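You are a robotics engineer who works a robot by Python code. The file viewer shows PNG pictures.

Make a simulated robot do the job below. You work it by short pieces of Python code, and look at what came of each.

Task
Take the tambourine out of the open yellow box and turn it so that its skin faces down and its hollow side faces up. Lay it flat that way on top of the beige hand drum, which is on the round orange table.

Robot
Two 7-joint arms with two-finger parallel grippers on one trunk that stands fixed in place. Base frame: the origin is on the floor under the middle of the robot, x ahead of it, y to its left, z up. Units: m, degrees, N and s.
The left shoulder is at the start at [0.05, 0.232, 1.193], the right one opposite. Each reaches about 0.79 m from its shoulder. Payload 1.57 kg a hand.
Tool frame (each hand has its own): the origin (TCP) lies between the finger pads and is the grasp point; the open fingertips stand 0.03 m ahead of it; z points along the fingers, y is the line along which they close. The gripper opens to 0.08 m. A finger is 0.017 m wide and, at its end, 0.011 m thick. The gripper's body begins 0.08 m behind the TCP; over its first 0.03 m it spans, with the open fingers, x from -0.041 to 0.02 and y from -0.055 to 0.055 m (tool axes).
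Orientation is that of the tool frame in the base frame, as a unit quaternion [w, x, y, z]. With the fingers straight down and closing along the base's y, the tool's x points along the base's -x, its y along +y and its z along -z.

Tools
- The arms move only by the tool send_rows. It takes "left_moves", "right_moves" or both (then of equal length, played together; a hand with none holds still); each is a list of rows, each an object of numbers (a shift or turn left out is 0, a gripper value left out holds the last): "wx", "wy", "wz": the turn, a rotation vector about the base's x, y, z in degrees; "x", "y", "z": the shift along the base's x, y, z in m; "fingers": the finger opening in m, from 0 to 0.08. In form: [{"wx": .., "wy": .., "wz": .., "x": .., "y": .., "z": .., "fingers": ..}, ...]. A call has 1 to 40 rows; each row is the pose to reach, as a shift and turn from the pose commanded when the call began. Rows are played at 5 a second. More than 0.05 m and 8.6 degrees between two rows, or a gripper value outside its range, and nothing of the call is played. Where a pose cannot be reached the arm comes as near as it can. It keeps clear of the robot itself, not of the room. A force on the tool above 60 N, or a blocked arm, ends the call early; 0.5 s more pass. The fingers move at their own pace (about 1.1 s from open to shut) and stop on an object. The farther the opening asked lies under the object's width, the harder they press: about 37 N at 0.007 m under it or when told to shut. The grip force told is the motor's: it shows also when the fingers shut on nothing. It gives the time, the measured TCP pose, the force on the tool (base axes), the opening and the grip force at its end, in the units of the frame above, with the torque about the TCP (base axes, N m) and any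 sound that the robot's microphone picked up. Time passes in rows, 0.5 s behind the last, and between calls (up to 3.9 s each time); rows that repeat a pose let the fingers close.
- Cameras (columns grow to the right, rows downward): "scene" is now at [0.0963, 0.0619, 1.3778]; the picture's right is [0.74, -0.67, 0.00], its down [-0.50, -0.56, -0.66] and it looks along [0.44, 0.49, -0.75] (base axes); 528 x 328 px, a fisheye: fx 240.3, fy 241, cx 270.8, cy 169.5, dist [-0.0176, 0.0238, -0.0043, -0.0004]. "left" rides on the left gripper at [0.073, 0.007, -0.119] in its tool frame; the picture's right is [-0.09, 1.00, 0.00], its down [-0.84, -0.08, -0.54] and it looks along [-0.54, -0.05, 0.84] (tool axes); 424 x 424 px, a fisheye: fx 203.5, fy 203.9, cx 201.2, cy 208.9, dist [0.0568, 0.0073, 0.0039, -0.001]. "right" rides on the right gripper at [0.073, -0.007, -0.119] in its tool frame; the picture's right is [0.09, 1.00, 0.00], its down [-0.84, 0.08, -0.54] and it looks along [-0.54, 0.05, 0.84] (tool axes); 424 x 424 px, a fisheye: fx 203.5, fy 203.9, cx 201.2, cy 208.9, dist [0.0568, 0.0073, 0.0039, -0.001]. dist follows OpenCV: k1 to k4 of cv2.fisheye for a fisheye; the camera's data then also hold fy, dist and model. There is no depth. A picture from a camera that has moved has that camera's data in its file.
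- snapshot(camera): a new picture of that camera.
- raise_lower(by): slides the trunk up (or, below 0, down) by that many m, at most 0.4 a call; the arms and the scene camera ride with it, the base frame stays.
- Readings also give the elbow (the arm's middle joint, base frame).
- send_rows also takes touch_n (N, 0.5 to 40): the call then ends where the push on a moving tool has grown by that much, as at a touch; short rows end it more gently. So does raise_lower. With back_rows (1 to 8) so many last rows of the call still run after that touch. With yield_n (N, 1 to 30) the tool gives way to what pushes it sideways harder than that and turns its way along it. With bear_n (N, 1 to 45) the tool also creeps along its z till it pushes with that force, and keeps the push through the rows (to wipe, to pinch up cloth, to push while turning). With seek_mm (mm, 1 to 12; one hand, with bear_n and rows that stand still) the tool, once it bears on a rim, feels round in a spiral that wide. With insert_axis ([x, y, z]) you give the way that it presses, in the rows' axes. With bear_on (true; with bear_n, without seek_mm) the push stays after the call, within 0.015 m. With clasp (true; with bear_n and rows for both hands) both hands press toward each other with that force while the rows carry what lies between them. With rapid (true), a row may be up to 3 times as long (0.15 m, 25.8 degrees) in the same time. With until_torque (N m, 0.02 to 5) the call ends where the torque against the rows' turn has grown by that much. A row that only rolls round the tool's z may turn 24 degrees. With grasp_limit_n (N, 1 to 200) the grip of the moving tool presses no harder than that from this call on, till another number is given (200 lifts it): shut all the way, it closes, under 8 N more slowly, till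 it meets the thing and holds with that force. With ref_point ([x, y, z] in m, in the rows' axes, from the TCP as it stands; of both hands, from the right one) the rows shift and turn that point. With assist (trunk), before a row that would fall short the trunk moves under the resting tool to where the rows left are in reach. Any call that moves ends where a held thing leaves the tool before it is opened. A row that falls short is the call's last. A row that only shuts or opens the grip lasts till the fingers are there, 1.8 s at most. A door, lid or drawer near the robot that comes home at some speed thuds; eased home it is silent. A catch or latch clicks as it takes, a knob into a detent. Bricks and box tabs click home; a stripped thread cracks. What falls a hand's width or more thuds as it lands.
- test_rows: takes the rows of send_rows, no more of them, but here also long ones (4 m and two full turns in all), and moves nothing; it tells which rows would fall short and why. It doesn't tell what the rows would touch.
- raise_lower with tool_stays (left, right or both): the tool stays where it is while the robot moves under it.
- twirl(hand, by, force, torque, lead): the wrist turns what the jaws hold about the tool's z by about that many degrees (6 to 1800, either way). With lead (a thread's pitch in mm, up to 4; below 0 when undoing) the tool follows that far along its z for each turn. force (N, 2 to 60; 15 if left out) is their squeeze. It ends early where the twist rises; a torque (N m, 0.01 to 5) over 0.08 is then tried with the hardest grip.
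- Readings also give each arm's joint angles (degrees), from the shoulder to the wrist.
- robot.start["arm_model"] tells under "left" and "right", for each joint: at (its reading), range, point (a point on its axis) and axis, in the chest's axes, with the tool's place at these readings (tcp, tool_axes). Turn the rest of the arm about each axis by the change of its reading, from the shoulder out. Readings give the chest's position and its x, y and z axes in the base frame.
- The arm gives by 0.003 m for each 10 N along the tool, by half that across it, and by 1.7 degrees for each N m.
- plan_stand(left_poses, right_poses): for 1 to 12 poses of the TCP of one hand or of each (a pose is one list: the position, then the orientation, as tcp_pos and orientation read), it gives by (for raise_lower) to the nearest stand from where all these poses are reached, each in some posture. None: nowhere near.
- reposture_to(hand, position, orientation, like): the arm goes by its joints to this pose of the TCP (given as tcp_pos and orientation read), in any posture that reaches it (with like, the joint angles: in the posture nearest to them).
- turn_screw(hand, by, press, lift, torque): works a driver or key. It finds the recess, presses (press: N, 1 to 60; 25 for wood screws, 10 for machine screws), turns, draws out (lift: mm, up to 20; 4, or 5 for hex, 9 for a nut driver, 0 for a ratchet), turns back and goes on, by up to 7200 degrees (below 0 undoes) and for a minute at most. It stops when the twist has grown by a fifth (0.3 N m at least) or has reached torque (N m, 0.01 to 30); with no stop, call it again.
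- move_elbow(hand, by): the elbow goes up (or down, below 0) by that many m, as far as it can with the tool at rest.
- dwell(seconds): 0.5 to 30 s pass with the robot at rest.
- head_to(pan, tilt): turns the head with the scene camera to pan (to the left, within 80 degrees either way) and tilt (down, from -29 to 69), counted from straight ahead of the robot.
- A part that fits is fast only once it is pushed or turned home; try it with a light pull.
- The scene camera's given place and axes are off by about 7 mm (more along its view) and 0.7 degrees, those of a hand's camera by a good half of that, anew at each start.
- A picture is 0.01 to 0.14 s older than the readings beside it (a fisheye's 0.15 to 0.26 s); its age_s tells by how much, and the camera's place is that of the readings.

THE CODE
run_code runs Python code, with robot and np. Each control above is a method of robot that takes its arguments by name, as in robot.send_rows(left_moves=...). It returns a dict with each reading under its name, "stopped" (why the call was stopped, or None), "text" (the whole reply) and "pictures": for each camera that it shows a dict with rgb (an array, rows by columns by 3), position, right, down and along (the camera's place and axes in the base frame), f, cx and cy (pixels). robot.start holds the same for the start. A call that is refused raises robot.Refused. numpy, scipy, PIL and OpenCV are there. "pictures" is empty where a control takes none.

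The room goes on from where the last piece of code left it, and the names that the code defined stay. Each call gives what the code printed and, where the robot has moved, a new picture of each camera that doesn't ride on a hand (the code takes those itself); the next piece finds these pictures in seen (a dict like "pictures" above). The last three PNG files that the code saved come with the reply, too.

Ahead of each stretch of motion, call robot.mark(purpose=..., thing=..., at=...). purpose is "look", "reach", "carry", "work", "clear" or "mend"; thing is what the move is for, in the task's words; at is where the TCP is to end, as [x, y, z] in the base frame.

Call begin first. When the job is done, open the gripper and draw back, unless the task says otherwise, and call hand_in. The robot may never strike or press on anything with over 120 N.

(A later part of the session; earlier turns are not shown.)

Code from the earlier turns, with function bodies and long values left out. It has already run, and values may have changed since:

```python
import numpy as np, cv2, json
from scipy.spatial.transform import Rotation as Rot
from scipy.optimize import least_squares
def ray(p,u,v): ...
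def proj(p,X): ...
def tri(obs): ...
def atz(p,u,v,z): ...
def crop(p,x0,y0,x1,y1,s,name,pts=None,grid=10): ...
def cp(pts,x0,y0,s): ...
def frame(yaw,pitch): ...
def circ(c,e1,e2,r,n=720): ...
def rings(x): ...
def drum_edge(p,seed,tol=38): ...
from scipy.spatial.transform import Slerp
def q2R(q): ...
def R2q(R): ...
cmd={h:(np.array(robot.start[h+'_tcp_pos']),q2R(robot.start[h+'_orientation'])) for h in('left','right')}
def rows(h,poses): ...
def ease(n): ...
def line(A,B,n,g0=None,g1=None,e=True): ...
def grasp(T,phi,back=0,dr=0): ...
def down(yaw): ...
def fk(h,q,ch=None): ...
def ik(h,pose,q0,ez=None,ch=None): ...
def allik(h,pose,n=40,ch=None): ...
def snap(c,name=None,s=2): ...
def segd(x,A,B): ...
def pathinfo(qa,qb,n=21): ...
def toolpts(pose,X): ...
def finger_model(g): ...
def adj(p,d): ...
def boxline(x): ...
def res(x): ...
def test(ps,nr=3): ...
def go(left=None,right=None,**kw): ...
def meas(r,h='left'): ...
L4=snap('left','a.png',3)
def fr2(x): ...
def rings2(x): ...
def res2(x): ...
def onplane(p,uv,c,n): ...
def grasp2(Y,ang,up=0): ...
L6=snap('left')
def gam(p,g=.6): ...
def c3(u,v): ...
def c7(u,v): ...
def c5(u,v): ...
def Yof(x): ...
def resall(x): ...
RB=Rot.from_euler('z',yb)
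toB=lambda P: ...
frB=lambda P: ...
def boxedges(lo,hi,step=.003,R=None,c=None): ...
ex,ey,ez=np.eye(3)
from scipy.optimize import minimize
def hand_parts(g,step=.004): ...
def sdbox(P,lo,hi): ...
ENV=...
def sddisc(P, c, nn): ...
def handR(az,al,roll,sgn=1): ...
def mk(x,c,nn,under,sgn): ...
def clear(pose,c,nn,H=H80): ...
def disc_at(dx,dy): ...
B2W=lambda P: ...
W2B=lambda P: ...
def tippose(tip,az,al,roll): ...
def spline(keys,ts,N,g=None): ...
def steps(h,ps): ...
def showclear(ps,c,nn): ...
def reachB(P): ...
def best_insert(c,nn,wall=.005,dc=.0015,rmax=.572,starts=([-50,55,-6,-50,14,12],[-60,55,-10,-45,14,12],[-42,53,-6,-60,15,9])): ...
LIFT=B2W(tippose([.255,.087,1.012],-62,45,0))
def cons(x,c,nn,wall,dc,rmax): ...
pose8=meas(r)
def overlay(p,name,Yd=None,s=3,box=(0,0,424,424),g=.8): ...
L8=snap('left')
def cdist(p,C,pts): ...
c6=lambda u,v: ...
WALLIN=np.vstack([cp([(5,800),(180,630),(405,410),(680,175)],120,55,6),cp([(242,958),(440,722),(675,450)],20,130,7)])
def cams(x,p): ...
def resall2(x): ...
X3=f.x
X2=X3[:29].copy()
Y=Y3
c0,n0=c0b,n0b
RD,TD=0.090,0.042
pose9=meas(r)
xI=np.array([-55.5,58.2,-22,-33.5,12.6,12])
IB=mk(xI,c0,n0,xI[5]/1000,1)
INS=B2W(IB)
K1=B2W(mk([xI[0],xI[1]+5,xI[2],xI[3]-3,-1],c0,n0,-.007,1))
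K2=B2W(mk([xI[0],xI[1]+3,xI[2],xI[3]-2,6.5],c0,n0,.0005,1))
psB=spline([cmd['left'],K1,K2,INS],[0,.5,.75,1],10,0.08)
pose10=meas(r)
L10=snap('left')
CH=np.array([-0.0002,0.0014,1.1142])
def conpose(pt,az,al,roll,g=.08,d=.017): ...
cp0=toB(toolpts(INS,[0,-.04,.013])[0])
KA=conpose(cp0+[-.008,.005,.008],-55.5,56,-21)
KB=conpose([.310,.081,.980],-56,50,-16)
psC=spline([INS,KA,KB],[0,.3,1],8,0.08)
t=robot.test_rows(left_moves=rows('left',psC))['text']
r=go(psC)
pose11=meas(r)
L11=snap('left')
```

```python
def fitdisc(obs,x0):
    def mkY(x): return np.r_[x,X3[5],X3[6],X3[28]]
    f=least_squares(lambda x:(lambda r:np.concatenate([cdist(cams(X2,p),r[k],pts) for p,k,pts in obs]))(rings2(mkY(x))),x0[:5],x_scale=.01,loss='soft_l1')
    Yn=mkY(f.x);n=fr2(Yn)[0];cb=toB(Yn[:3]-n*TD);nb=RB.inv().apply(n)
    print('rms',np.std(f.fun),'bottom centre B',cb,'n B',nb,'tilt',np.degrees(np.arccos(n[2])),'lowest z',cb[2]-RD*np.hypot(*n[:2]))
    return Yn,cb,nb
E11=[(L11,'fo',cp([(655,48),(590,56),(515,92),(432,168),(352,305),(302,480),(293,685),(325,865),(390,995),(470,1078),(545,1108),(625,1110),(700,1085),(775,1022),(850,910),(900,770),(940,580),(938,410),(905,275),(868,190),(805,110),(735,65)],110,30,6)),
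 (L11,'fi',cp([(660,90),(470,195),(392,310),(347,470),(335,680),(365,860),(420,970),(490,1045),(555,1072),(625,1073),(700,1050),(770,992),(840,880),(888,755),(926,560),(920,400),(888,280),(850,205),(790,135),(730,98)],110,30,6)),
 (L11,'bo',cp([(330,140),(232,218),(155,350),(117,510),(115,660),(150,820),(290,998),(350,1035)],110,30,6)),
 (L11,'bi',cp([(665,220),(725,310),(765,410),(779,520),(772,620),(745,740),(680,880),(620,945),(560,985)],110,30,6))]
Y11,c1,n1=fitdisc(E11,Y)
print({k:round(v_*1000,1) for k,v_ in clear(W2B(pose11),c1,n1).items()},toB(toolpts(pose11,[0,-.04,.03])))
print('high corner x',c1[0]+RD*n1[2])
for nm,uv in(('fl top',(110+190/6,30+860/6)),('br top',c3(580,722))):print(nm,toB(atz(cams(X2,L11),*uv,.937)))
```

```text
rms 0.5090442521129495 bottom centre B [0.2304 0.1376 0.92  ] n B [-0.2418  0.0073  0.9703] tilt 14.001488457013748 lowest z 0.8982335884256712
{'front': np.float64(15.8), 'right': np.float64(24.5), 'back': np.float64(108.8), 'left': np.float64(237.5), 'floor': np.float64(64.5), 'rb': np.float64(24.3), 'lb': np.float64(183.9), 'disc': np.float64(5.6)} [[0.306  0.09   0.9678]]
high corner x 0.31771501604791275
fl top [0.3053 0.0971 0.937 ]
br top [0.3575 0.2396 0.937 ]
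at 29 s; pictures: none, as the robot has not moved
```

```python
ENV['rb']=([.305,.095,.89],[.358,.24,.938])
def disc_c(xc,yc):
    t=np.radians(15)
    for _ in range(30): t=np.arctan2(.040,.3055-(xc-RD*np.cos(t)))
    return np.array([xc,yc,.8975+RD*np.sin(t)]),np.array([-np.sin(t),0,np.cos(t)])
print(disc_c(.2304,.1376),disc_c(.26,.121))
for xc in(.232,.245,.258):
  for yc in(.150,.156):
    for amax in(-50,-60,-68):
        c,nn=disc_c(xc,yc)
        o=minimize(lambda x:-x[5]-.3*x[4],[-45,56,-3,amax-1,12,10],method='SLSQP',bounds=[(-70,-25),(42,70),(-30,20),(-85,amax),(0,25),(0,25)],constraints=dict(type='ineq',fun=cons,args=(c,nn,.0015,.0008,.576)),options=dict(maxiter=50,eps=.05))
        P=mk(o.x,c,nn,o.x[5]/1000,1);yv=P[1].apply(ey)
        print(xc,yc,amax,np.round(o.x,1),round(cons(o.x,c,nn,.0015,.0008,.576).min(),1),round(reachB(P),3),'pad az',round(np.degrees(np.arctan2(yv[1],yv[0]))),'elev',round(np.degrees(np.arcsin(yv[2]))))
print('back wall top',[toB(atz(cams(X2,L11),*c3(a_,b_),1.03)) for a_,b_ in((1110,265),(1020,480),(880,690))],[toB(atz(cams(X2,L4),*c3(a_,b_),1.03)) for a_,b_ in((1140,590),(1095,340),(1010,120))])
print('back wall foot',[toB(atz(cams(X2,L6),*c3(a_,b_),.8975)) for a_,b_ in((600,8),(800,60),(950,120))],[toB(atz(cams(X2,L4),*c3(a_,b_),.8975)) for a_,b_ in((745,15),(835,150))])
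```

```text
(array([0.2304, 0.1376, 0.919 ]), array([-0.239,  0.   ,  0.971])) (array([0.26  , 0.121 , 0.9237]), array([-0.2908,  0.    ,  0.9568]))
0.232 0.15 -50 [-47.8  46.8  -3.7 -50.   19.5  23.8] -0.0 0.576 pad az 137 elev 43
0.232 0.15 -60 [-44.6  54.6   0.3 -60.   11.8  11. ] -0.0 0.571 pad az 135 elev 35
0.232 0.15 -68 [-36.1  54.8   1.3 -68.   13.1   8.8] -0.0 0.576 pad az 142 elev 35
0.232 0.156 -50 [-50.7  43.8   0.7 -50.   19.9  25. ] -0.0 0.576 pad az 128 elev 46
0.232 0.156 -60 [-46.4  45.    1.  -60.   19.6  25. ] -0.0 0.576 pad az 132 elev 45
0.232 0.156 -68 [-40.4  47.   -3.9 -68.1  18.6  20. ] -0.0 0.576 pad az 145 elev 43
0.245 0.15 -50 [-48.9  49.1  -8.8 -53.6  19.2  25. ] -0.7 0.576 pad az 143 elev 40
0.245 0.15 -60 [-46.7  54.7  -0.2 -60.   12.   11.5] -0.0 0.576 pad az 134 elev 35
0.245 0.15 -68 [-38.6  56.3  -4.9 -68.   13.7   8.4] -0.0 0.576 pad az 147 elev 34
0.245 0.156 -50 [-50.3  47.2  -5.3 -56.1  19.6  24.3] -0.0 0.576 pad az 137 elev 43
0.245 0.156 -60 [-48.4  51.   -3.6 -60.   16.2  18.4] -0.0 0.576 pad az 136 elev 39
0.245 0.156 -68 [-44.4  53.8   2.6 -68.   12.3  11.1] -0.0 0.576 pad az 132 elev 36
0.258 0.15 -50 [-50.8  54.6 -10.6 -56.7  14.9  14.9] -0.0 0.576 pad az 142 elev 35
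0.258 0.15 -60 [-50.8  55.5  -3.4 -60.   12.   11.8] -0.0 0.576 pad az 133 elev 34
0.258 0.15 -68 [-40.1  58.  -13.1 -68.   14.4   6.7] -0.0 0.576 pad az 155 elev 31
0.258 0.156 -50 [-51.6  53.4  -4.5 -61.7  14.2  14.9] -0.0 0.576 pad az 134 elev 37
0.258 0.156 -60 [-51.6  53.4  -4.5 -61.7  14.2  14.9] -0.0 0.576 pad az 134 elev 36
0.258 0.156 -68 [-48.   54.9  -1.5 -68.   12.6  11.2] -0.0 0.576 pad az 134 elev 35
back wall top [array([-0.0153,  0.2664,  1.03  ]), array([0.1054, 0.3258, 1.03  ]), array([0.2533, 0.3169, 1.03  ])] [array([0.3825, 0.2483, 1.03  ]), array([0.2688, 0.2503, 1.03  ]), array([0.1941, 0.2491, 1.03  ])]
back wall foot [array([0.1631, 0.2475, 0.8975]), array([0.2249, 0.2468, 0.8975]), array([0.2881, 0.2463, 0.8975])] [array([0.1086, 0.247 , 0.8975]), array([0.1835, 0.2477, 0.8975])]
at 29 s; pictures: none, as the robot has not moved
```

```python
_hp=hand_parts
def hand_parts2(g,step=.004):
    D=_hp(g,step);A=np.array([.078,.007,-.14]);B=np.array([.033,.003,-.152])
    D['cam']=np.vstack([D['cam']]+[A+np.outer(np.linspace(0,1,16),B-A)+[0,dy,dz] for dy in(-.006,.006) for dz in(-.008,.008)]);return D
ENV['front']=([-.002,-.002,.7],[.389,.0052,1.0305]);ENV['right']=([.383,-.002,.7],[.39,.27,1.0305]);ENV['floor']=([0,0,.7],[.385,.25,.8975])
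HP=hand_parts2(.08,.002);H80=np.vstack(list(hand_parts2(.08).values()))
def showclear(ps,c,nn):
    Ds=[clear(W2B(P),c,nn,np.vstack(list(hand_parts2(P[2] if len(P)>2 and P[2] is not None else .08).values()))) for P in ps]
    for k in Ds[0]:
        a_=[round(D[k]*1000) for D in Ds]
        if min(a_)<25: print(k,a_)
def midtip(tip,az,al,roll=0): R=handR(az,al,roll);return B2W((np.array(tip)-R.apply([0,0,.03]),R))
dp=np.array([np.cos(np.radians(45)),np.sin(np.radians(45)),0]);cc=np.array([c1[0]-.008,c1[1],.932])
PS=midtip(cc-dp*.114,-45,86);PE=midtip(cc-dp*.078+[0,0,.001],-45,86)
keys=[cmd['left'],midtip([.225,.09,.992],-51,68,-8),midtip(cc-dp*.116+[0,0,.038],-46,84),PS]
psD=spline(keys,[0,.36,.76,1],14,0.014);showclear(psD,c1,n1);print(steps('left',psD));showclear([PE+(.014,)],*disc_c(.243,.15))
t=robot.test_rows(left_moves=rows('left',psD+[PE]))['text'];print(t)
```

```text
front [19, 23, 30, 38, 44, 47, 41, 33, 27, 25, 25, 20, 11, 8]
disc [3, 6, 9, 13, 17, 20, 24, 26, 27, 26, 20, 17, 16, 16]
(np.float64(0.0283), np.float64(4.69))
disc [-2]
every row is in reach
at 29 s; pictures: scene
```

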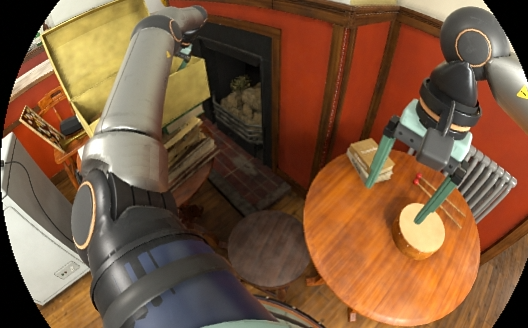

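```python
st=cmd['left']
keys=[st,(st[0]+[-.002,-.002,.018],st[1]),midtip([.22,.09,.998],-51,68,-8),midtip(cc-dp*.116+[0,0,.038],-46,84),PS]
psD=spline(keys,[0,.14,.46,.8,1],15);psD=[(p,R,float(np.clip(.08-.012*(i-2),.014,.08))) for i,(p,R,_) in enumerate(psD)]
showclear(psD,c1,n1);print(steps('left',psD))
PE=midtip(cc-dp*.072+[0,0,.001],-45,86)
t=robot.test_rows(left_moves=rows('left',psD+[PE]))['text'];assert t.startswith('every')
robot.mark(purpose='mend',thing='tambourine',at=[float(v_) for v_ in PE[0]])
r=go(psD);r=go(line(PS,PE,10,e=False),touch_n=2.5);pose12=meas(r);print('short of end',toB(PE[0])-toB(pose12[0]))
L12=snap('left');overlay(L12,'a.png',Y11)
```

```text
front [16, 20, 24, 31, 36, 41, 44, 43, 37, 29, 25, 25, 20, 11, 8]
disc [4, 5, 7, 6, 8, 14, 21, 26, 29, 28, 27, 21, 17, 16, 16]
(np.float64(0.0294), np.float64(6.08))
time_s: 32.3
left_tcp_pos: [0.1661, 0.7166, 0.9624]
left_orientation: [-0.019, -0.455, 0.89, 0.034]
left_ft_force: [0.2, 0.0, 0.2]
left_wrist_torque: [0.03, -0.02, -0.01]
left_finger_gap: 0.0139
left_grip_force: 0.2
left_joint angles: [20.6, 121.8, -59.8, 70.5, 127.5, -72.2, 6.8]
left_elbow: [0.0106, 0.4913, 1.2503]
right_tcp_pos: [0.3421, 0.0605, 1.0623]
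right_orientation: [-0.001, 0.0, 1.0, 0.001]
right_ft_force: [0.5, -0.5, -0.7]
right_wrist_torque: [0.0, -0.03, 0.01]
right_finger_gap: 0.0799
right_grip_force: 0.0
right_joint angles: [108.7, 1.1, -79.1, 88.5, -71.2, 101.1, -89.0]
right_elbow: [0.327, -0.2171, 1.213]
left joints allow a turn about the tool's z of: [180.0, -180.0]
trunk travel left (down, up): [-0.281, 0.162]
chest position: [-0.0001, 0.0015, 1.1143]
chest axes: [[1.0, 0.0, 0.0], [0.0, 1.0, -0.0001], [0.0, 0.0001, 1.0]]
head pan, tilt: [47.7, 48.6]
time_s: 35.1
left_tcp_pos: [0.1893, 0.751, 0.9631]
left_orientation: [-0.019, -0.455, 0.89, 0.034]
left_ft_force: [0.3, -0.2, -0.8]
left_wrist_torque: [-0.04, 0.03, 0.0]
left_finger_gap: 0.0139
left_grip_force: 0.0
left_joint angles: [12.1, 112.7, -46.8, 53.7, 123.8, -79.4, 3.1]
left_elbow: [0.0409, 0.506, 1.2137]
right_tcp_pos: [0.3421, 0.0604, 1.0623]
right_orientation: [-0.001, 0.0, 1.0, 0.001]
right_ft_force: [-0.6, -0.7, 0.9]
right_wrist_torque: [-0.01, -0.02, -0.02]
right_finger_gap: 0.0799
right_grip_force: 0.0
right_joint angles: [108.7, 1.1, -79.1, 88.5, -71.2, 101.1, -89.0]
right_elbow: [0.327, -0.2171, 1.213]
left joints allow a turn about the tool's z of: [180.0, -180.0]
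trunk travel left (down, up): [-0.282, 0.161]
chest position: [-0.0001, 0.0014, 1.1143]
chest axes: [[1.0, 0.0, 0.0], [0.0, 1.0, 0.0], [0.0, 0.0, 1.0]]
head pan, tilt: [47.7, 48.6]
stopped in row 10 (left hand): the force on the tool changed by as much as was asked; the commanded pose now lies on the row's line, as far along as the tool got
short of end [ 0.0011 -0.0008 -0.0002]
at 36 s; pictures: scene, a.png
```

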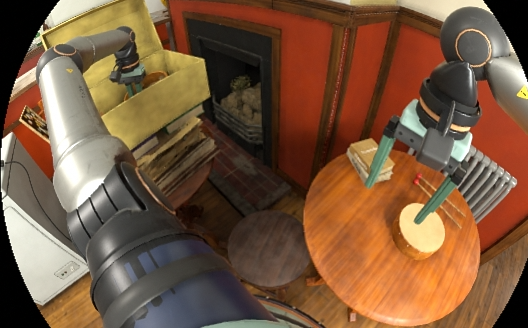

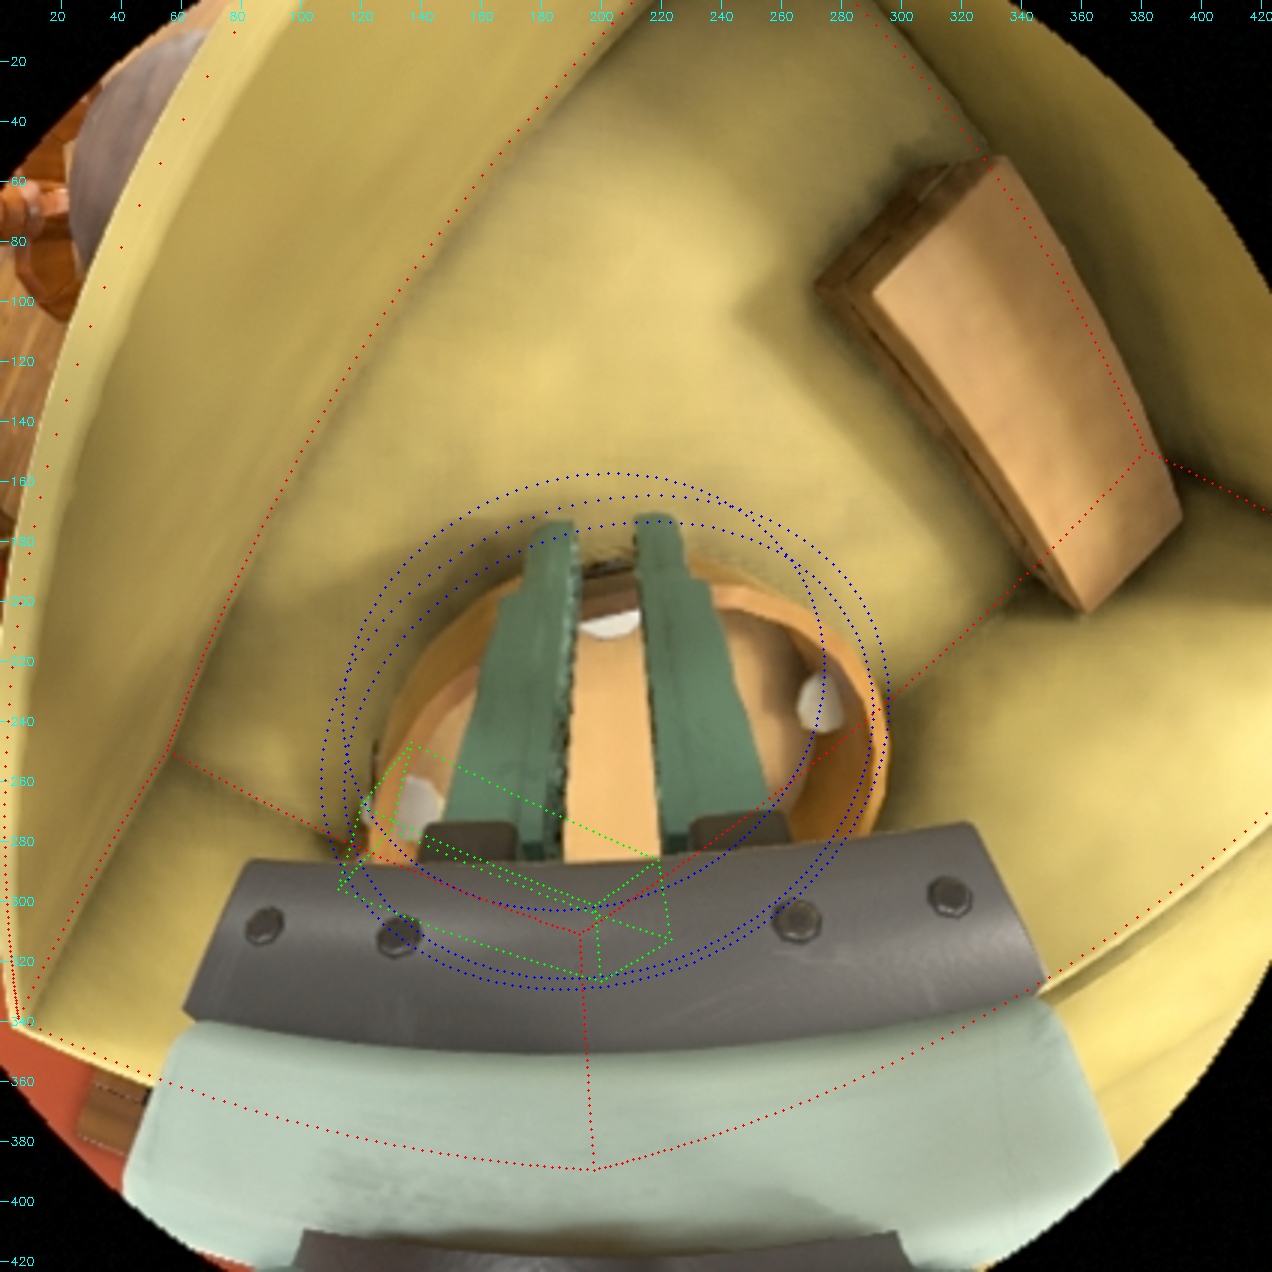

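```python
E12=[(L12,'fo',cp([(730,583),(800,607),(850,660),(880,720),(885,780),(873,825),(470,650),(415,715),(380,790),(367,850),(610,597)],0,0,3)),
     (L12,'fi',cp([(735,608),(790,625),(838,672),(868,730),(870,790),(470,678),(428,730),(397,800),(385,850),(610,615)],0,0,3))]
Y12,c2,n2=fitdisc(E12,Y11)
c2,n2=disc_c(c2[0],min(c2[1],.155))
def solve_ins(c,nn,wall=.002,dc=.001,x0=[-50,50,-4,-58,17,19]):
    o=minimize(lambda x:-x[5]-.3*x[4],x0,method='SLSQP',bounds=[(-70,-25),(42,70),(-30,20),(-85,-45),(0,25),(0,25)],constraints=dict(type='ineq',fun=cons,args=(c,nn,wall,dc,.575)),options=dict(maxiter=60,eps=.05))
    P=mk(o.x,c,nn,o.x[5]/1000,1);print(np.round(o.x,1),round(cons(o.x,c,nn,wall,dc,.575).min(),1),round(reachB(P),3))
    print({k:{e:round(sdbox(toolpts(P,H),*ENV[e]).min()*1000) for e in('front','right','rb','floor')} for k,H in HP.items()});return o.x,P
xI,IB=solve_ins(c2,n2);INS=B2W(IB)
zi=INS[1].apply(ez);yi=INS[1].apply(ey);PI=(INS[0]-zi*.045+yi*.004,INS[1])
st=cmd['left'];sl=Slerp([0,1],Rot.concatenate([st[1],PI[1]]))
keys=[st,(st[0]+[-.004,-.007,.04],sl(.05)),(np.array([.26,.76,1.045]),sl(.6)),PI]
psE=spline(keys,[0,.25,.68,1],15);psE=[(p,R,float(np.clip(.014+.0132*(i-4),.014,.08))) for i,(p,R,_) in enumerate(psE)]
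showclear(psE,c2,n2);print(steps('left',psE))
print(robot.test_rows(left_moves=rows('left',psE+[INS]))['text'])
```

```text
rms 1.111958606773509 bottom centre B [0.2472 0.1601 0.9217] n B [-0.2978 -0.0292  0.9542] tilt 17.411488819556883 lowest z 0.8947533090260135
[-47.7  50.9 -12.6 -58.2  18.5  19.2] -0.0 0.575
{'fp': {'front': 63, 'right': 94, 'rb': 70, 'floor': 64}, 'fm': {'front': 18, 'right': 26, 'rb': 2, 'floor': 8}, 'body': {'front': 2, 'right': 16, 'rb': 71, 'floor': 95}, 'cam': {'front': 17, 'right': 75, 'rb': 152, 'floor': 136}, 'wrist': {'front': 8, 'right': 25, 'rb': 117, 'floor': 138}}
front [32, 34, 40, 49, 52, 48, 46, 44, 41, 36, 31, 23, 11, 4, 1]
right [162, 164, 167, 170, 170, 161, 146, 128, 106, 84, 67, 46, 28, 16, 12]
rb [117, 120, 123, 126, 128, 119, 105, 91, 78, 67, 56, 41, 28, 21, 18]
disc [-1, 1, 7, 18, 28, 33, 35, 34, 30, 22, 15, 7, 9, 10, 10]
(np.float64(0.0213), np.float64(4.56))
every row is in reach
at 36 s; pictures: scene
```

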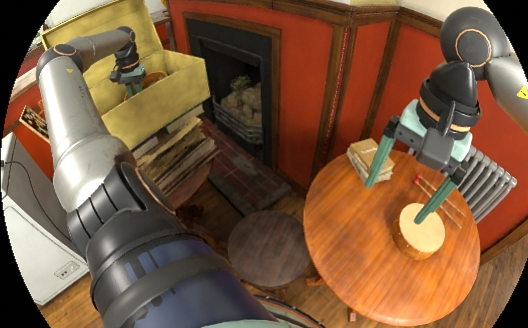

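```python
PI=B2W(mk([-49,57,-11,-57,-16],c2,n2,-.018,1));sl=Slerp([0,1],Rot.concatenate([st[1],PI[1]]))
keys=[st,(st[0]+[-.004,-.007,.04],sl(.05)),(np.array([.275,.758,1.048]),sl(.7)),PI]
psE=spline(keys,[0,.23,.72,1],15);psE=[(p,R,float(np.clip(.014+.0132*(i-4),.014,.08))) for i,(p,R,_) in enumerate(psE)]
showclear(psE,c2,n2);print(steps('left',psE))
t=robot.test_rows(left_moves=rows('left',psE+[INS]))['text'];print(t);assert t.startswith('every')
assert min(min(clear(W2B(P),c2,n2).values()) for P in psE[9:])>.005
robot.mark(purpose='mend',thing='tambourine',at=[float(v_) for v_ in INS[0]])
r=go(psE);pose13=meas(r);print(pose13[0]-PI[0],(pose13[1]*PI[1].inv()).as_rotvec(degrees=True))
L13=snap('left');overlay(L13,'a.png',Y12);crop(gam(L13),120,40,300,260,6,'b.png')
```

```text
front [32, 34, 41, 51, 52, 48, 45, 42, 38, 33, 30, 22, 12, 4, 1]
disc [-1, 1, 9, 21, 30, 34, 35, 34, 31, 30, 26, 17, 16, 16, 16]
(np.float64(0.0224), np.float64(3.83))
every row is in reach
Traceback (most recent call last):
  File "code53", line 7, in <module>
    assert min(min(clear(W2B(P),c2,n2).values()) for P in psE[9:])>.005
           ^^^^^^^^^^^^^^^^^^^^^^^^^^^^^^^^^^^^^^^^^^^^^^^^^^^^^^^^^^^^
AssertionError
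at 36 s; pictures: scene
```

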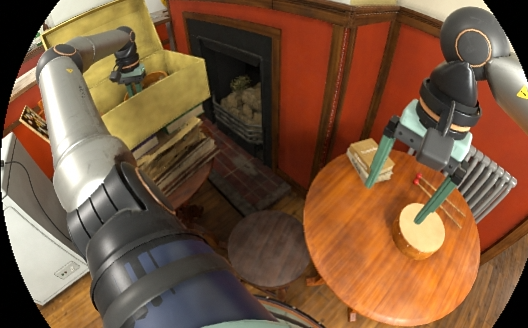

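```python
PI=B2W(mk([-48,60,-12,-56,-16],c2,n2,-.015,1));sl=Slerp([0,1],Rot.concatenate([st[1],PI[1]]));print(reachB(W2B(PI)))
keys=[st,(st[0]+[-.004,-.007,.04],sl(.05)),(np.array([.275,.758,1.048]),sl(.7)),PI]
psE=spline(keys,[0,.23,.72,1],15);psE=[(p,R,float(np.clip(.014+.0132*(i-4),.014,.08))) for i,(p,R,_) in enumerate(psE)]
showclear(psE,c2,n2);print(steps('left',psE))
t=robot.test_rows(left_moves=rows('left',psE+[INS]))['text'];print(t);assert t.startswith('every')
assert min(min(clear(W2B(P),c2,n2).values()) for P in psE[9:])>.005
robot.mark(purpose='mend',thing='tambourine',at=[float(v_) for v_ in INS[0]])
r=go(psE);pose13=meas(r);print(pose13[0]-PI[0],(pose13[1]*PI[1].inv()).as_rotvec(degrees=True))
L13=snap('left');overlay(L13,'a.png',Y12);crop(gam(L13),120,40,300,260,6,'b.png')
```

```text
0.5692597668379105
front [32, 35, 41, 51, 52, 48, 45, 42, 39, 35, 32, 26, 19, 11, 9]
disc [-1, 1, 9, 21, 30, 34, 35, 34, 31, 31, 27, 17, 14, 13, 13]
(np.float64(0.0226), np.float64(3.52))
every row is in reach
time_s: 39.3
left_tcp_pos: [0.2989, 0.7577, 0.9973]
left_orientation: [-0.083, -0.504, 0.825, 0.242]
left_ft_force: [0.1, -0.6, 0.4]
left_wrist_torque: [-0.02, 0.01, -0.01]
left_finger_gap: 0.0797
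left_grip_force: 0.0
left_joint angles: [-52.2, 124.6, -4.9, 30.9, 124.3, -84.9, 18.7]
left_elbow: [0.1932, 0.4758, 1.1946]
right_tcp_pos: [0.3421, 0.0605, 1.0623]
right_orientation: [-0.001, 0.0, 1.0, 0.001]
right_ft_force: [0.2, 0.5, 0.3]
right_wrist_torque: [0.01, 0.02, 0.0]
right_finger_gap: 0.0799
right_grip_force: 0.0
right_joint angles: [108.7, 1.1, -79.1, 88.5, -71.2, 101.1, -89.0]
right_elbow: [0.327, -0.2171, 1.213]
left joints allow a turn about the tool's z of: [190.0, -160.0]
trunk travel left (down, up): [-0.282, 0.161]
chest position: [-0.0, 0.0014, 1.1143]
chest axes: [[1.0, 0.0, -0.0001], [0.0, 1.0, 0.0], [0.0001, 0.0, 1.0]]
head pan, tilt: [47.7, 48.6]
[ 0.0006 -0.0009 -0.0007] [-0.0362 -0.4292 -0.2476]
at 39 s; pictures: scene, a.png, b.png
```

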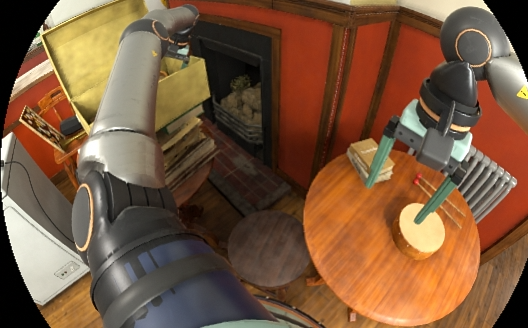

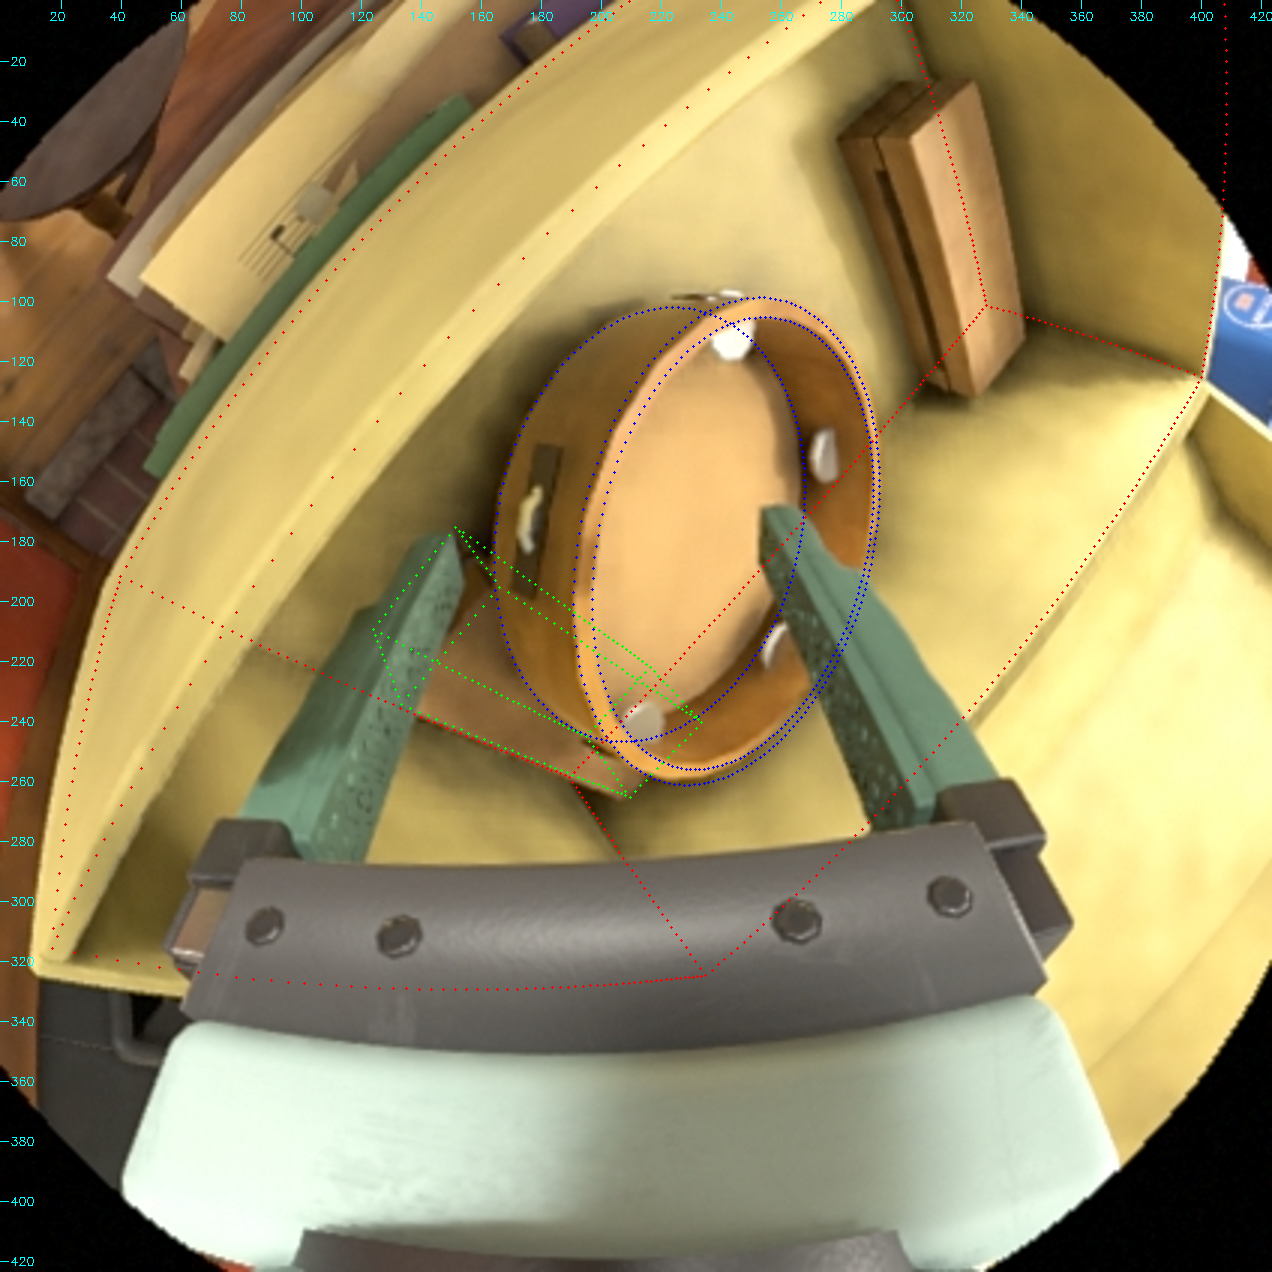

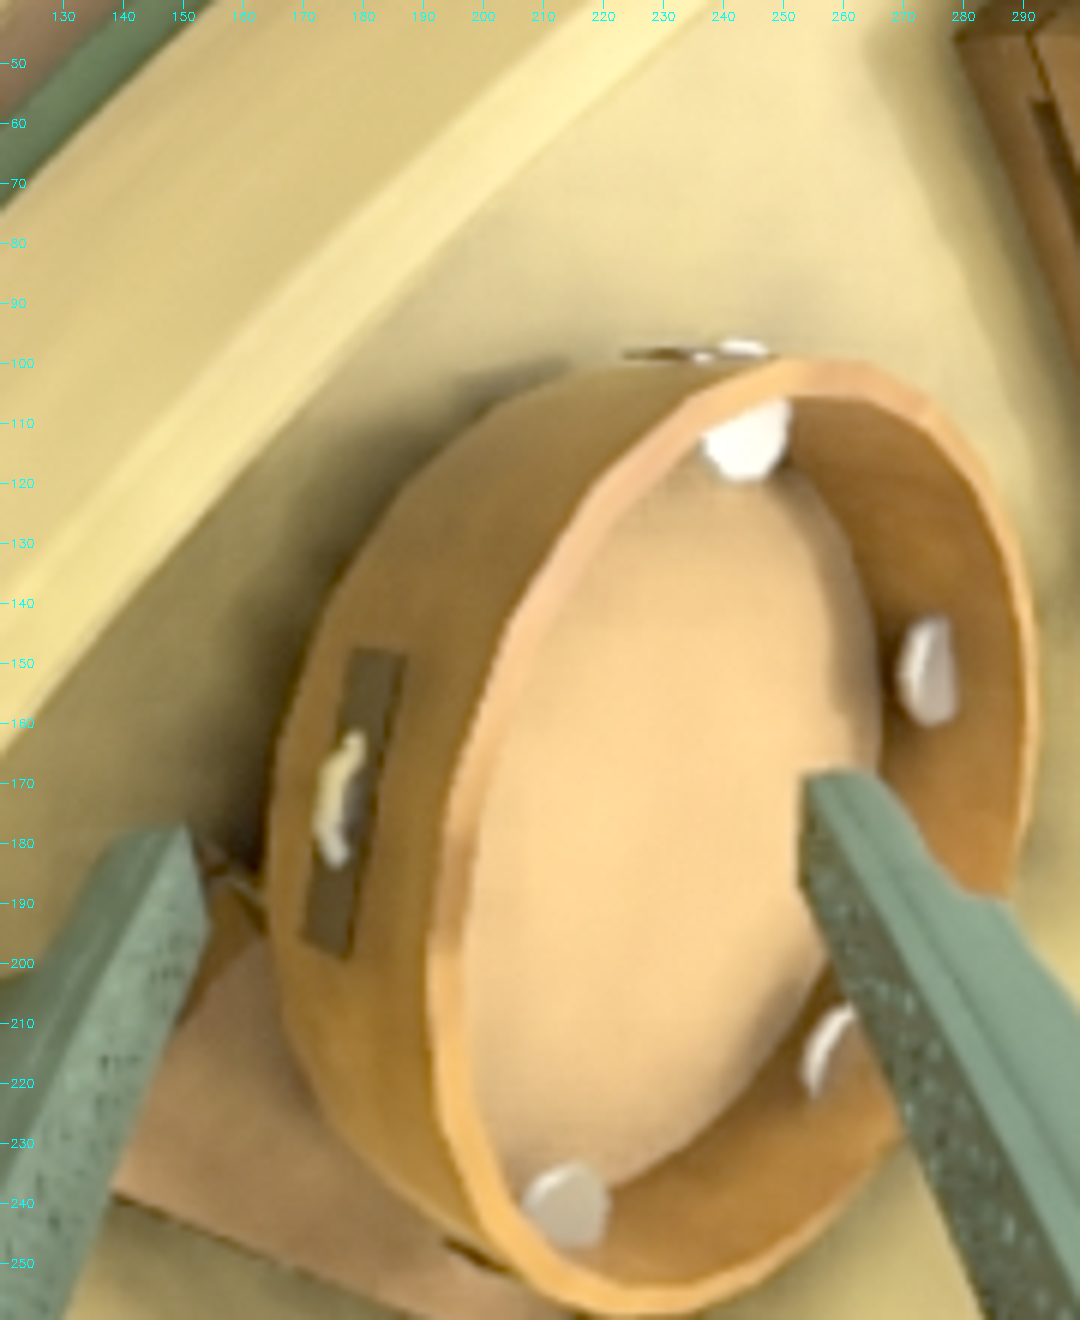

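```python
E13=[(L13,'fo',cp([(850,362),(780,360),(690,400),(600,480),(512,615),(450,780),(425,965),(437,1115),(480,1225),(545,1290),(615,1315),(700,1310),(780,1272),(860,1195),(1028,830),(1040,680),(1022,560),(990,475),(930,402)],120,40,6)),
 (L13,'fi',cp([(850,397),(705,435),(622,510),(543,635),(485,785),(461,955),(468,1100),(503,1205),(560,1265),(625,1290),(700,1283),(775,1245),(850,1175),(1015,830),(1026,680),(1008,570),(972,492),(915,428)],120,40,6)),
 (L13,'bo',cp([(510,398),(410,480),(330,595),(280,735),(265,890),(280,1020),(325,1125),(385,1200)],120,40,6)),
 (L13,'bi',cp([(815,480),(855,560),(878,660),(880,740),(810,990),(745,1085),(670,1155)],120,40,6))]
Y13,c2,n2=fitdisc(E13,Y12);fitdisc(E13+E12,Y12)
pc=cams(X2,L13)
print('wall in',[toB(atz(pc,*uv,1.0298)) for uv in list(cp([(5,752),(260,420),(560,115)],120,40,6))+[c3(70,958)]])
print('before ',[toB(atz(cams(X2,L8),*uv,1.0298)) for uv in WALLIN[[0,3,4]]])
print('block',[toB(atz(pc,*uv,.937)) for uv in list(cp([(255,940),(185,1020),(115,1190),(430,1310)],120,40,6))+[c3(625,800)]])
```

```text
rms 0.4685805236211026 bottom centre B [0.2466 0.1583 0.9206] n B [-0.2625  0.0081  0.9649] tilt 15.225764912339613 lowest z 0.8969557324264381
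rms 0.7951724432629348 bottom centre B [0.2463 0.1587 0.9203] n B [-0.2645  0.003   0.9644] tilt 15.33796455773754 lowest z 0.8964897515019774
wall in [array([0.2866, 0.0053, 1.0298]), array([0.2629, 0.004 , 1.0298]), array([0.2373, 0.0038, 1.0298]), array([0.3854, 0.0048, 1.0298])]
before  [array([0.3286, 0.0061, 1.0298]), array([0.2626, 0.0067, 1.0298]), array([0.385 , 0.0057, 1.0298])]
block [array([0.3083, 0.0926, 0.937 ]), array([0.3259, 0.0922, 0.937 ]), array([0.3599, 0.1038, 0.937 ]), array([0.3581, 0.1942, 0.937 ]), array([0.3612, 0.24  , 0.937 ])]
at 39 s; pictures: none, as the robot has not moved
```

```python
ENV['rb']=([.3055,.093,.89],[.359,.24,.938]);c2=np.array([.2457,.158,.9208]);n2=np.array([-.263,.004,.9648])
xI,IB=solve_ins(c2,n2,wall=.0025,dc=.0012);INS=B2W(IB)
K1=B2W(mk([xI[0],xI[1]+5.5,xI[2],xI[3]+1,0],c2,n2,-.005,1));K2=B2W(mk([xI[0],xI[1]+2.5,xI[2],xI[3]+.5,xI[4]*.55],c2,n2,xI[5]/1000*.4,1))
psF=spline([cmd['left'],K1,K2,INS],[0,.38,.7,1],10,0.08);showclear(psF,c2,n2)
t=robot.test_rows(left_moves=rows('left',psF))['text'];print(t);assert t.startswith('every')
assert min(min(clear(W2B(P),c2,n2).values()) for P in psF)>0.0003 and xI[5]>17
robot.mark(purpose='mend',thing='tambourine',at=[float(v_) for v_ in INS[0]])
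r=go(psF,touch_n=2.5);pose14=meas(r);print(INS[1].inv().apply(pose14[0]-INS[0]),(pose14[1]*INS[1].inv()).as_rotvec(degrees=True))
print({k:round(v_*1000,1) for k,v_ in clear(W2B(pose14),c2,n2).items()})
L14=snap('left');overlay(L14,'a.png',Y13)
```

```text
[-47.9  47.   -9.9 -61.4  21.1  25. ] -0.0 0.575
{'fp': {'front': 63, 'right': 91, 'rb': 71, 'floor': 64}, 'fm': {'front': 19, 'right': 30, 'rb': 3, 'floor': 3}, 'body': {'front': 3, 'right': 16, 'rb': 61, 'floor': 86}, 'cam': {'front': 10, 'right': 70, 'rb': 143, 'floor': 128}, 'wrist': {'front': 2, 'right': 20, 'rb': 106, 'floor': 126}}
front [8, 5, 1, -3, -3, -3, -3, 0, 2, 2]
right [31, 28, 25, 24, 20, 16, 16, 17, 16, 16]
floor [47, 43, 37, 30, 23, 17, 11, 7, 4, 3]
rb [23, 20, 16, 15, 12, 8, 6, 4, 3, 3]
disc [15, 13, 9, 3, 2, 2, 2, 1, 1, 1]
left hand would fall short: row 9, 10 (row 9: joint 1 at its end (1 is at the shoulder); short by 0.003 m and 0.0 degrees; another posture of the arm reaches the last pose; with assist the robot looks for a place from which the rows are in reach)
Traceback (most recent call last):
  File "code56", line 6, in <module>
    t=robot.test_rows(left_moves=rows('left',psF))['text'];print(t);assert t.startswith('every')
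                                                                           ~~~~~~~~~~~~^^^^^^^^^
AssertionError
at 39 s; pictures: scene
```

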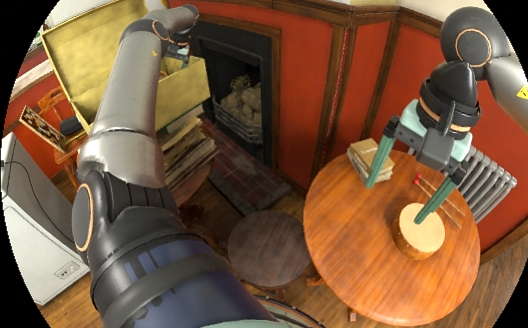

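```python
def opt_clear(xr,fixed,c,nn,w=.02):
    free=[i for i in range(6) if i not in fixed]
    def full(z): x=np.array(xr,float);x[free]=z[:-1];return x
    def cn(z):
        o=cons(full(z),c,nn,.0005,0,.574);o[1:]-=z[-1];return o
    o=minimize(lambda z:-z[-1]+w*((z[:-1]-np.array(xr)[free])**2).sum(),np.r_[np.array(xr)[free],0],method='SLSQP',constraints=dict(type='ineq',fun=cn),options=dict(maxiter=60,eps=.05))
    return full(o.x),o.x[-1]
xI,m=opt_clear([-49,49.5,-9,-59,18.5,21],[5],c2,n2);print(np.round(xI,1),m)
xs=np.array([-48,60,-12,-56,-16,-18]);XS=[]
for s in(.22,.42,.6,.75,.88):
    x,m=opt_clear(xs+(xI-xs)*s,[4],c2,n2,.05);XS.append(x);print(np.round(x,1),round(m,1))
IB=mk(xI,c2,n2,xI[5]/1000,1);INS=B2W(IB)
psF=spline([cmd['left']]+[B2W(mk(x,c2,n2,x[5]/1000,1)) for x in XS]+[INS],[0,.22,.42,.6,.75,.88,1],11,.08);showclear(psF,c2,n2)
print(robot.test_rows(left_moves=rows('left',psF))['text'])
```

```text
[-48.3  48.8 -10.9 -59.8  19.5  21. ] 1.5106661054258412
[-48.9  61.7 -11.6 -54.2  -8.2 -14.4] 12.5
[-48.6  57.8 -10.5 -54.8  -1.1  -8.7] 6.8
[-48.3  52.5 -10.2 -58.3   5.3   4.5] 0.5
[-47.9  51.9 -10.1 -58.2  10.6  10.3] 0.7
[-48.1  50.3 -10.4 -59.1  15.2  16.8] 0.6
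front [10, 11, 13, 11, 7, 2, 1, 0, 1, 2, 2]
right [31, 30, 29, 27, 22, 22, 19, 17, 17, 17, 17]
floor [48, 46, 43, 38, 32, 25, 19, 14, 9, 7, 6]
rb [23, 20, 16, 12, 9, 7, 5, 3, 3, 2, 2]
disc [16, 15, 13, 10, 6, 2, 1, 0, 1, 1, 2]
every row is in reach
at 39 s; pictures: scene
```

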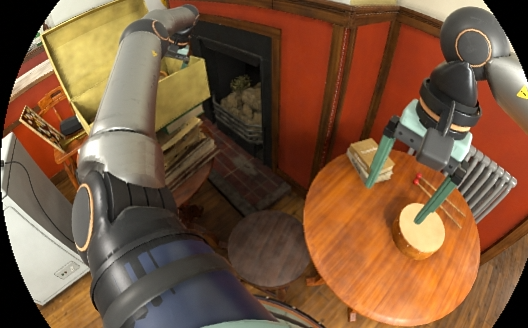

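```python
robot.mark(purpose='mend',thing='tambourine',at=[float(v_) for v_ in INS[0]])
r=go(psF,touch_n=2.5);pose14=meas(r);print(INS[1].inv().apply(pose14[0]-INS[0]),(pose14[1]*INS[1].inv()).as_rotvec(degrees=True))
print({k:round(v_*1000,1) for k,v_ in clear(W2B(pose14),c2,n2).items()})
L14=snap('left');overlay(L14,'a.png',Y13)
```

```text
time_s: 42.3
left_tcp_pos: [0.2857, 0.7811, 0.9588]
left_orientation: [-0.119, -0.479, 0.805, 0.329]
left_ft_force: [0.3, 0.1, -0.5]
left_wrist_torque: [0.0, 0.01, -0.02]
left_finger_gap: 0.0797
left_grip_force: 0.0
left_joint angles: [-67.3, 125.3, -3.3, 26.2, 123.0, -81.2, 19.7]
left_elbow: [0.2135, 0.4748, 1.1621]
right_tcp_pos: [0.342, 0.0604, 1.0624]
right_orientation: [-0.001, 0.0, 1.0, 0.001]
right_ft_force: [0.9, 0.1, 0.0]
right_wrist_torque: [0.05, 0.0, -0.05]
right_finger_gap: 0.0799
right_grip_force: 0.1
right_joint angles: [108.7, 1.1, -79.1, 88.5, -71.2, 101.1, -89.0]
right_elbow: [0.327, -0.2171, 1.213]
left joints allow a turn about the tool's z of: [190.0, -150.0]
trunk travel left (down, up): [-0.282, 0.161]
chest position: [-0.0002, 0.0013, 1.1143]
chest axes: [[1.0, 0.0, 0.0001], [0.0, 1.0, 0.0001], [-0.0001, -0.0001, 1.0]]
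head pan, tilt: [47.7, 48.6]
[ 0.0003 -0.0004  0.0009] [-0.1653 -0.1561 -0.1021]
{'front': np.float64(2.1), 'right': np.float64(17.7), 'back': np.float64(102.3), 'left': np.float64(217.0), 'floor': np.float64(4.8), 'rb': np.float64(2.2), 'lb': np.float64(146.6), 'disc': np.float64(0.4)}
at 42 s; pictures: scene, a.png
```

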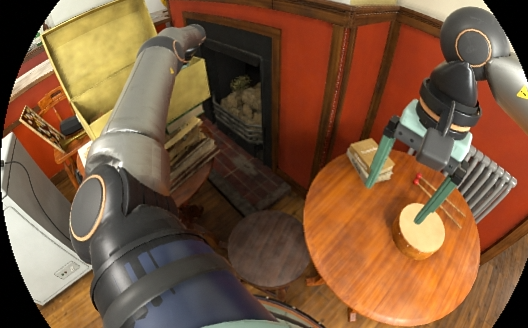

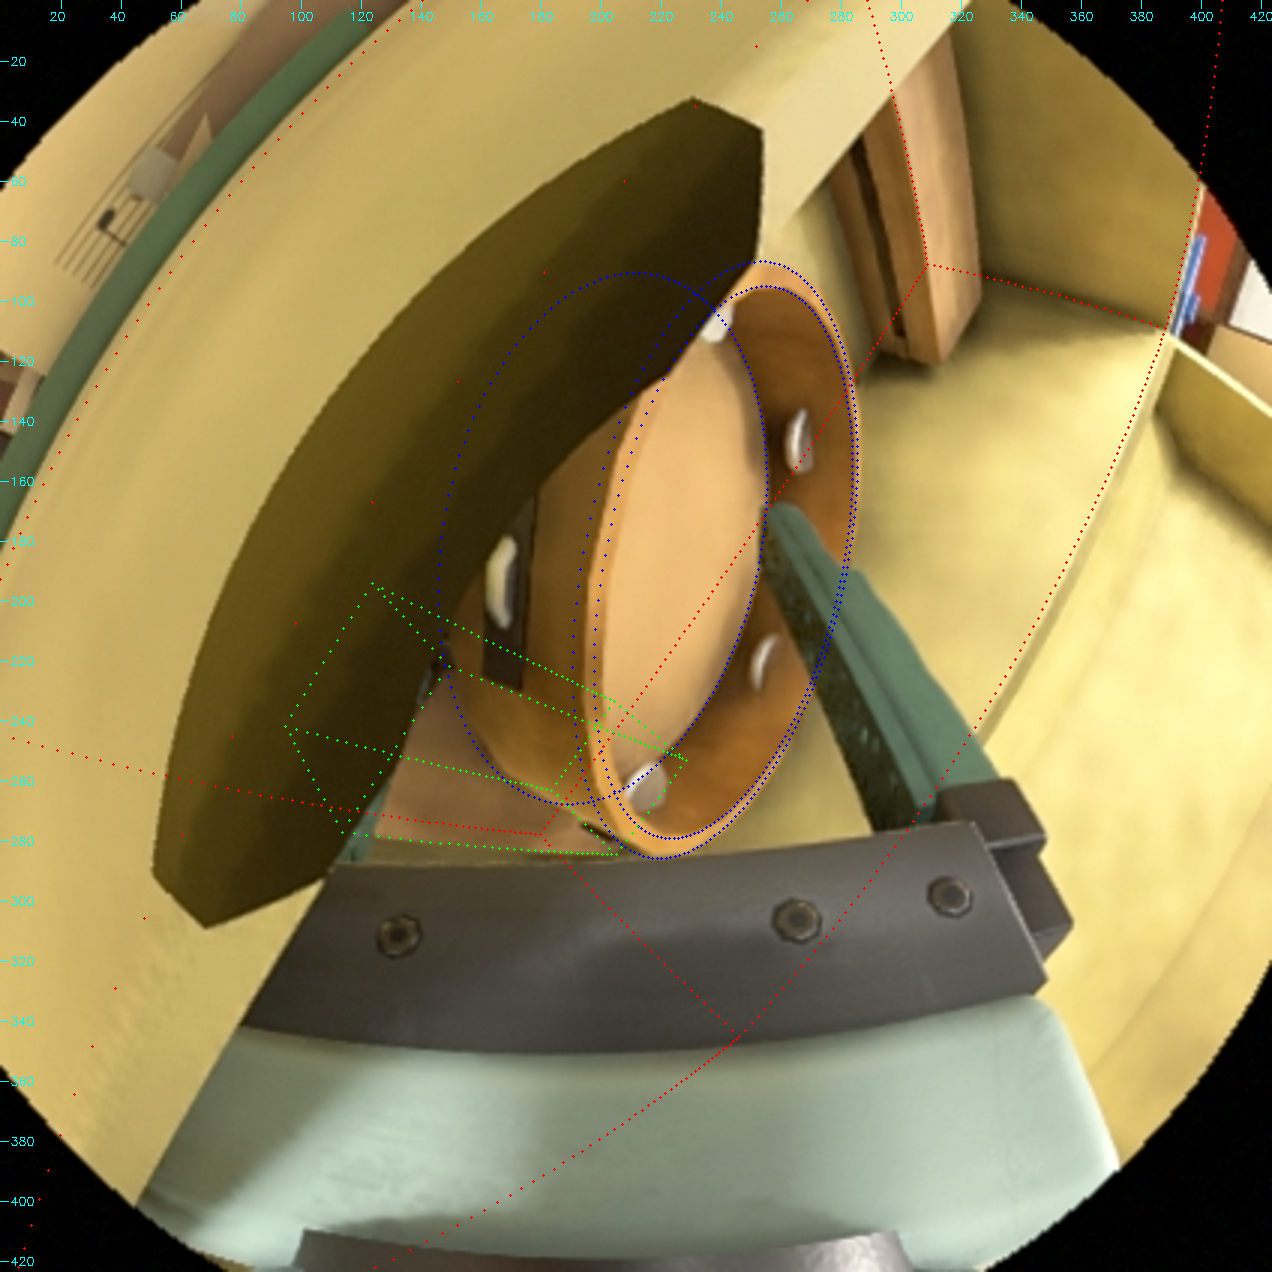

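```python
cp0=toB(toolpts(INS,[0,-.04,.001])[0]);print(cp0)
KA=conpose(cp0+[-.001,.0005,.022],-49.5,42,-9,d=.029);KB=conpose([cp0[0]-.006,cp0[1]+.004,.992],-53,35,-5,d=.029)
psG=spline([INS,KA,KB],[0,.38,1],11,0.08);showclear(psG,c2,n2)
t=robot.test_rows(left_moves=rows('left',psG))['text'];print(t);assert t.startswith('every')
assert min(clear(W2B(P),c2,n2)['front'] for P in psG)>0.001
robot.mark(purpose='mend',thing='tambourine',at=[float(v_) for v_ in KB[0]])
r=go(psG);pose15=meas(r)
L15=snap('left');overlay(L15,'a.png',Y13);crop(gam(L15),110,60,290,300,5,'b.png')
```

```text
[0.297  0.084  0.9332]
front [2, 0, -2, -3, -1, 0, 2, 6, 9, 9, 9]
right [17, 16, 14, 13, 14, 16, 20, 24, 27, 29, 30]
floor [7, 11, 17, 25, 33, 41, 49, 57, 63, 67, 68]
rb [2, 2, 2, 3, 7, 12, 18, 24, 29, 33, 34]
disc [0, -1, -4, -8, -12, -18, -19, -17, -14, -10, -9]
every row is in reach
Traceback (most recent call last):
  File "code59", line 6, in <module>
    assert min(clear(W2B(P),c2,n2)['front'] for P in psG)>0.001
           ^^^^^^^^^^^^^^^^^^^^^^^^^^^^^^^^^^^^^^^^^^^^^^^^^^^^
AssertionError
at 42 s; pictures: scene
```

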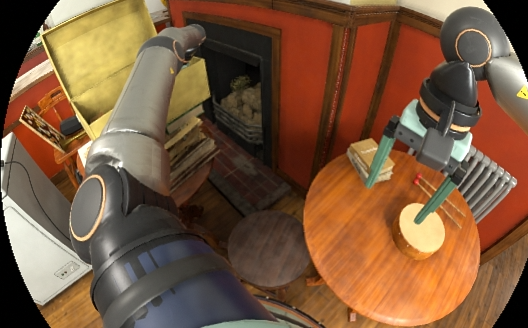

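```python
KA=conpose(cp0+[-.001,.001,.022],-48.8,45,-10.5,d=.029);KB=conpose([cp0[0]-.006,cp0[1]+.004,.992],-52,36.5,-6,d=.029)
psG=spline([INS,KA,KB],[0,.38,1],11,0.08);showclear(psG,c2,n2)
t=robot.test_rows(left_moves=rows('left',psG))['text'];print(t);assert t.startswith('every')
assert min(clear(W2B(P),c2,n2)['front'] for P in psG)>0.001
robot.mark(purpose='mend',thing='tambourine',at=[float(v_) for v_ in KB[0]])
r=go(psG);pose15=meas(r)
L15=snap('left');overlay(L15,'a.png',Y13);crop(gam(L15),110,60,290,300,5,'b.png')
```

```text
front [2, 1, 0, 1, 3, 4, 6, 9, 11, 11, 11]
right [17, 17, 16, 16, 18, 21, 24, 26, 29, 31, 31]
floor [7, 11, 17, 24, 32, 40, 48, 55, 62, 66, 68]
rb [2, 2, 2, 3, 6, 11, 17, 23, 29, 32, 34]
disc [0, 0, -4, -8, -11, -17, -20, -16, -14, -10, -9]
every row is in reach
Traceback (most recent call last):
  File "code60", line 5, in <module>
    assert min(clear(W2B(P),c2,n2)['front'] for P in psG)>0.001
           ^^^^^^^^^^^^^^^^^^^^^^^^^^^^^^^^^^^^^^^^^^^^^^^^^^^^
AssertionError
at 42 s; pictures: scene
```

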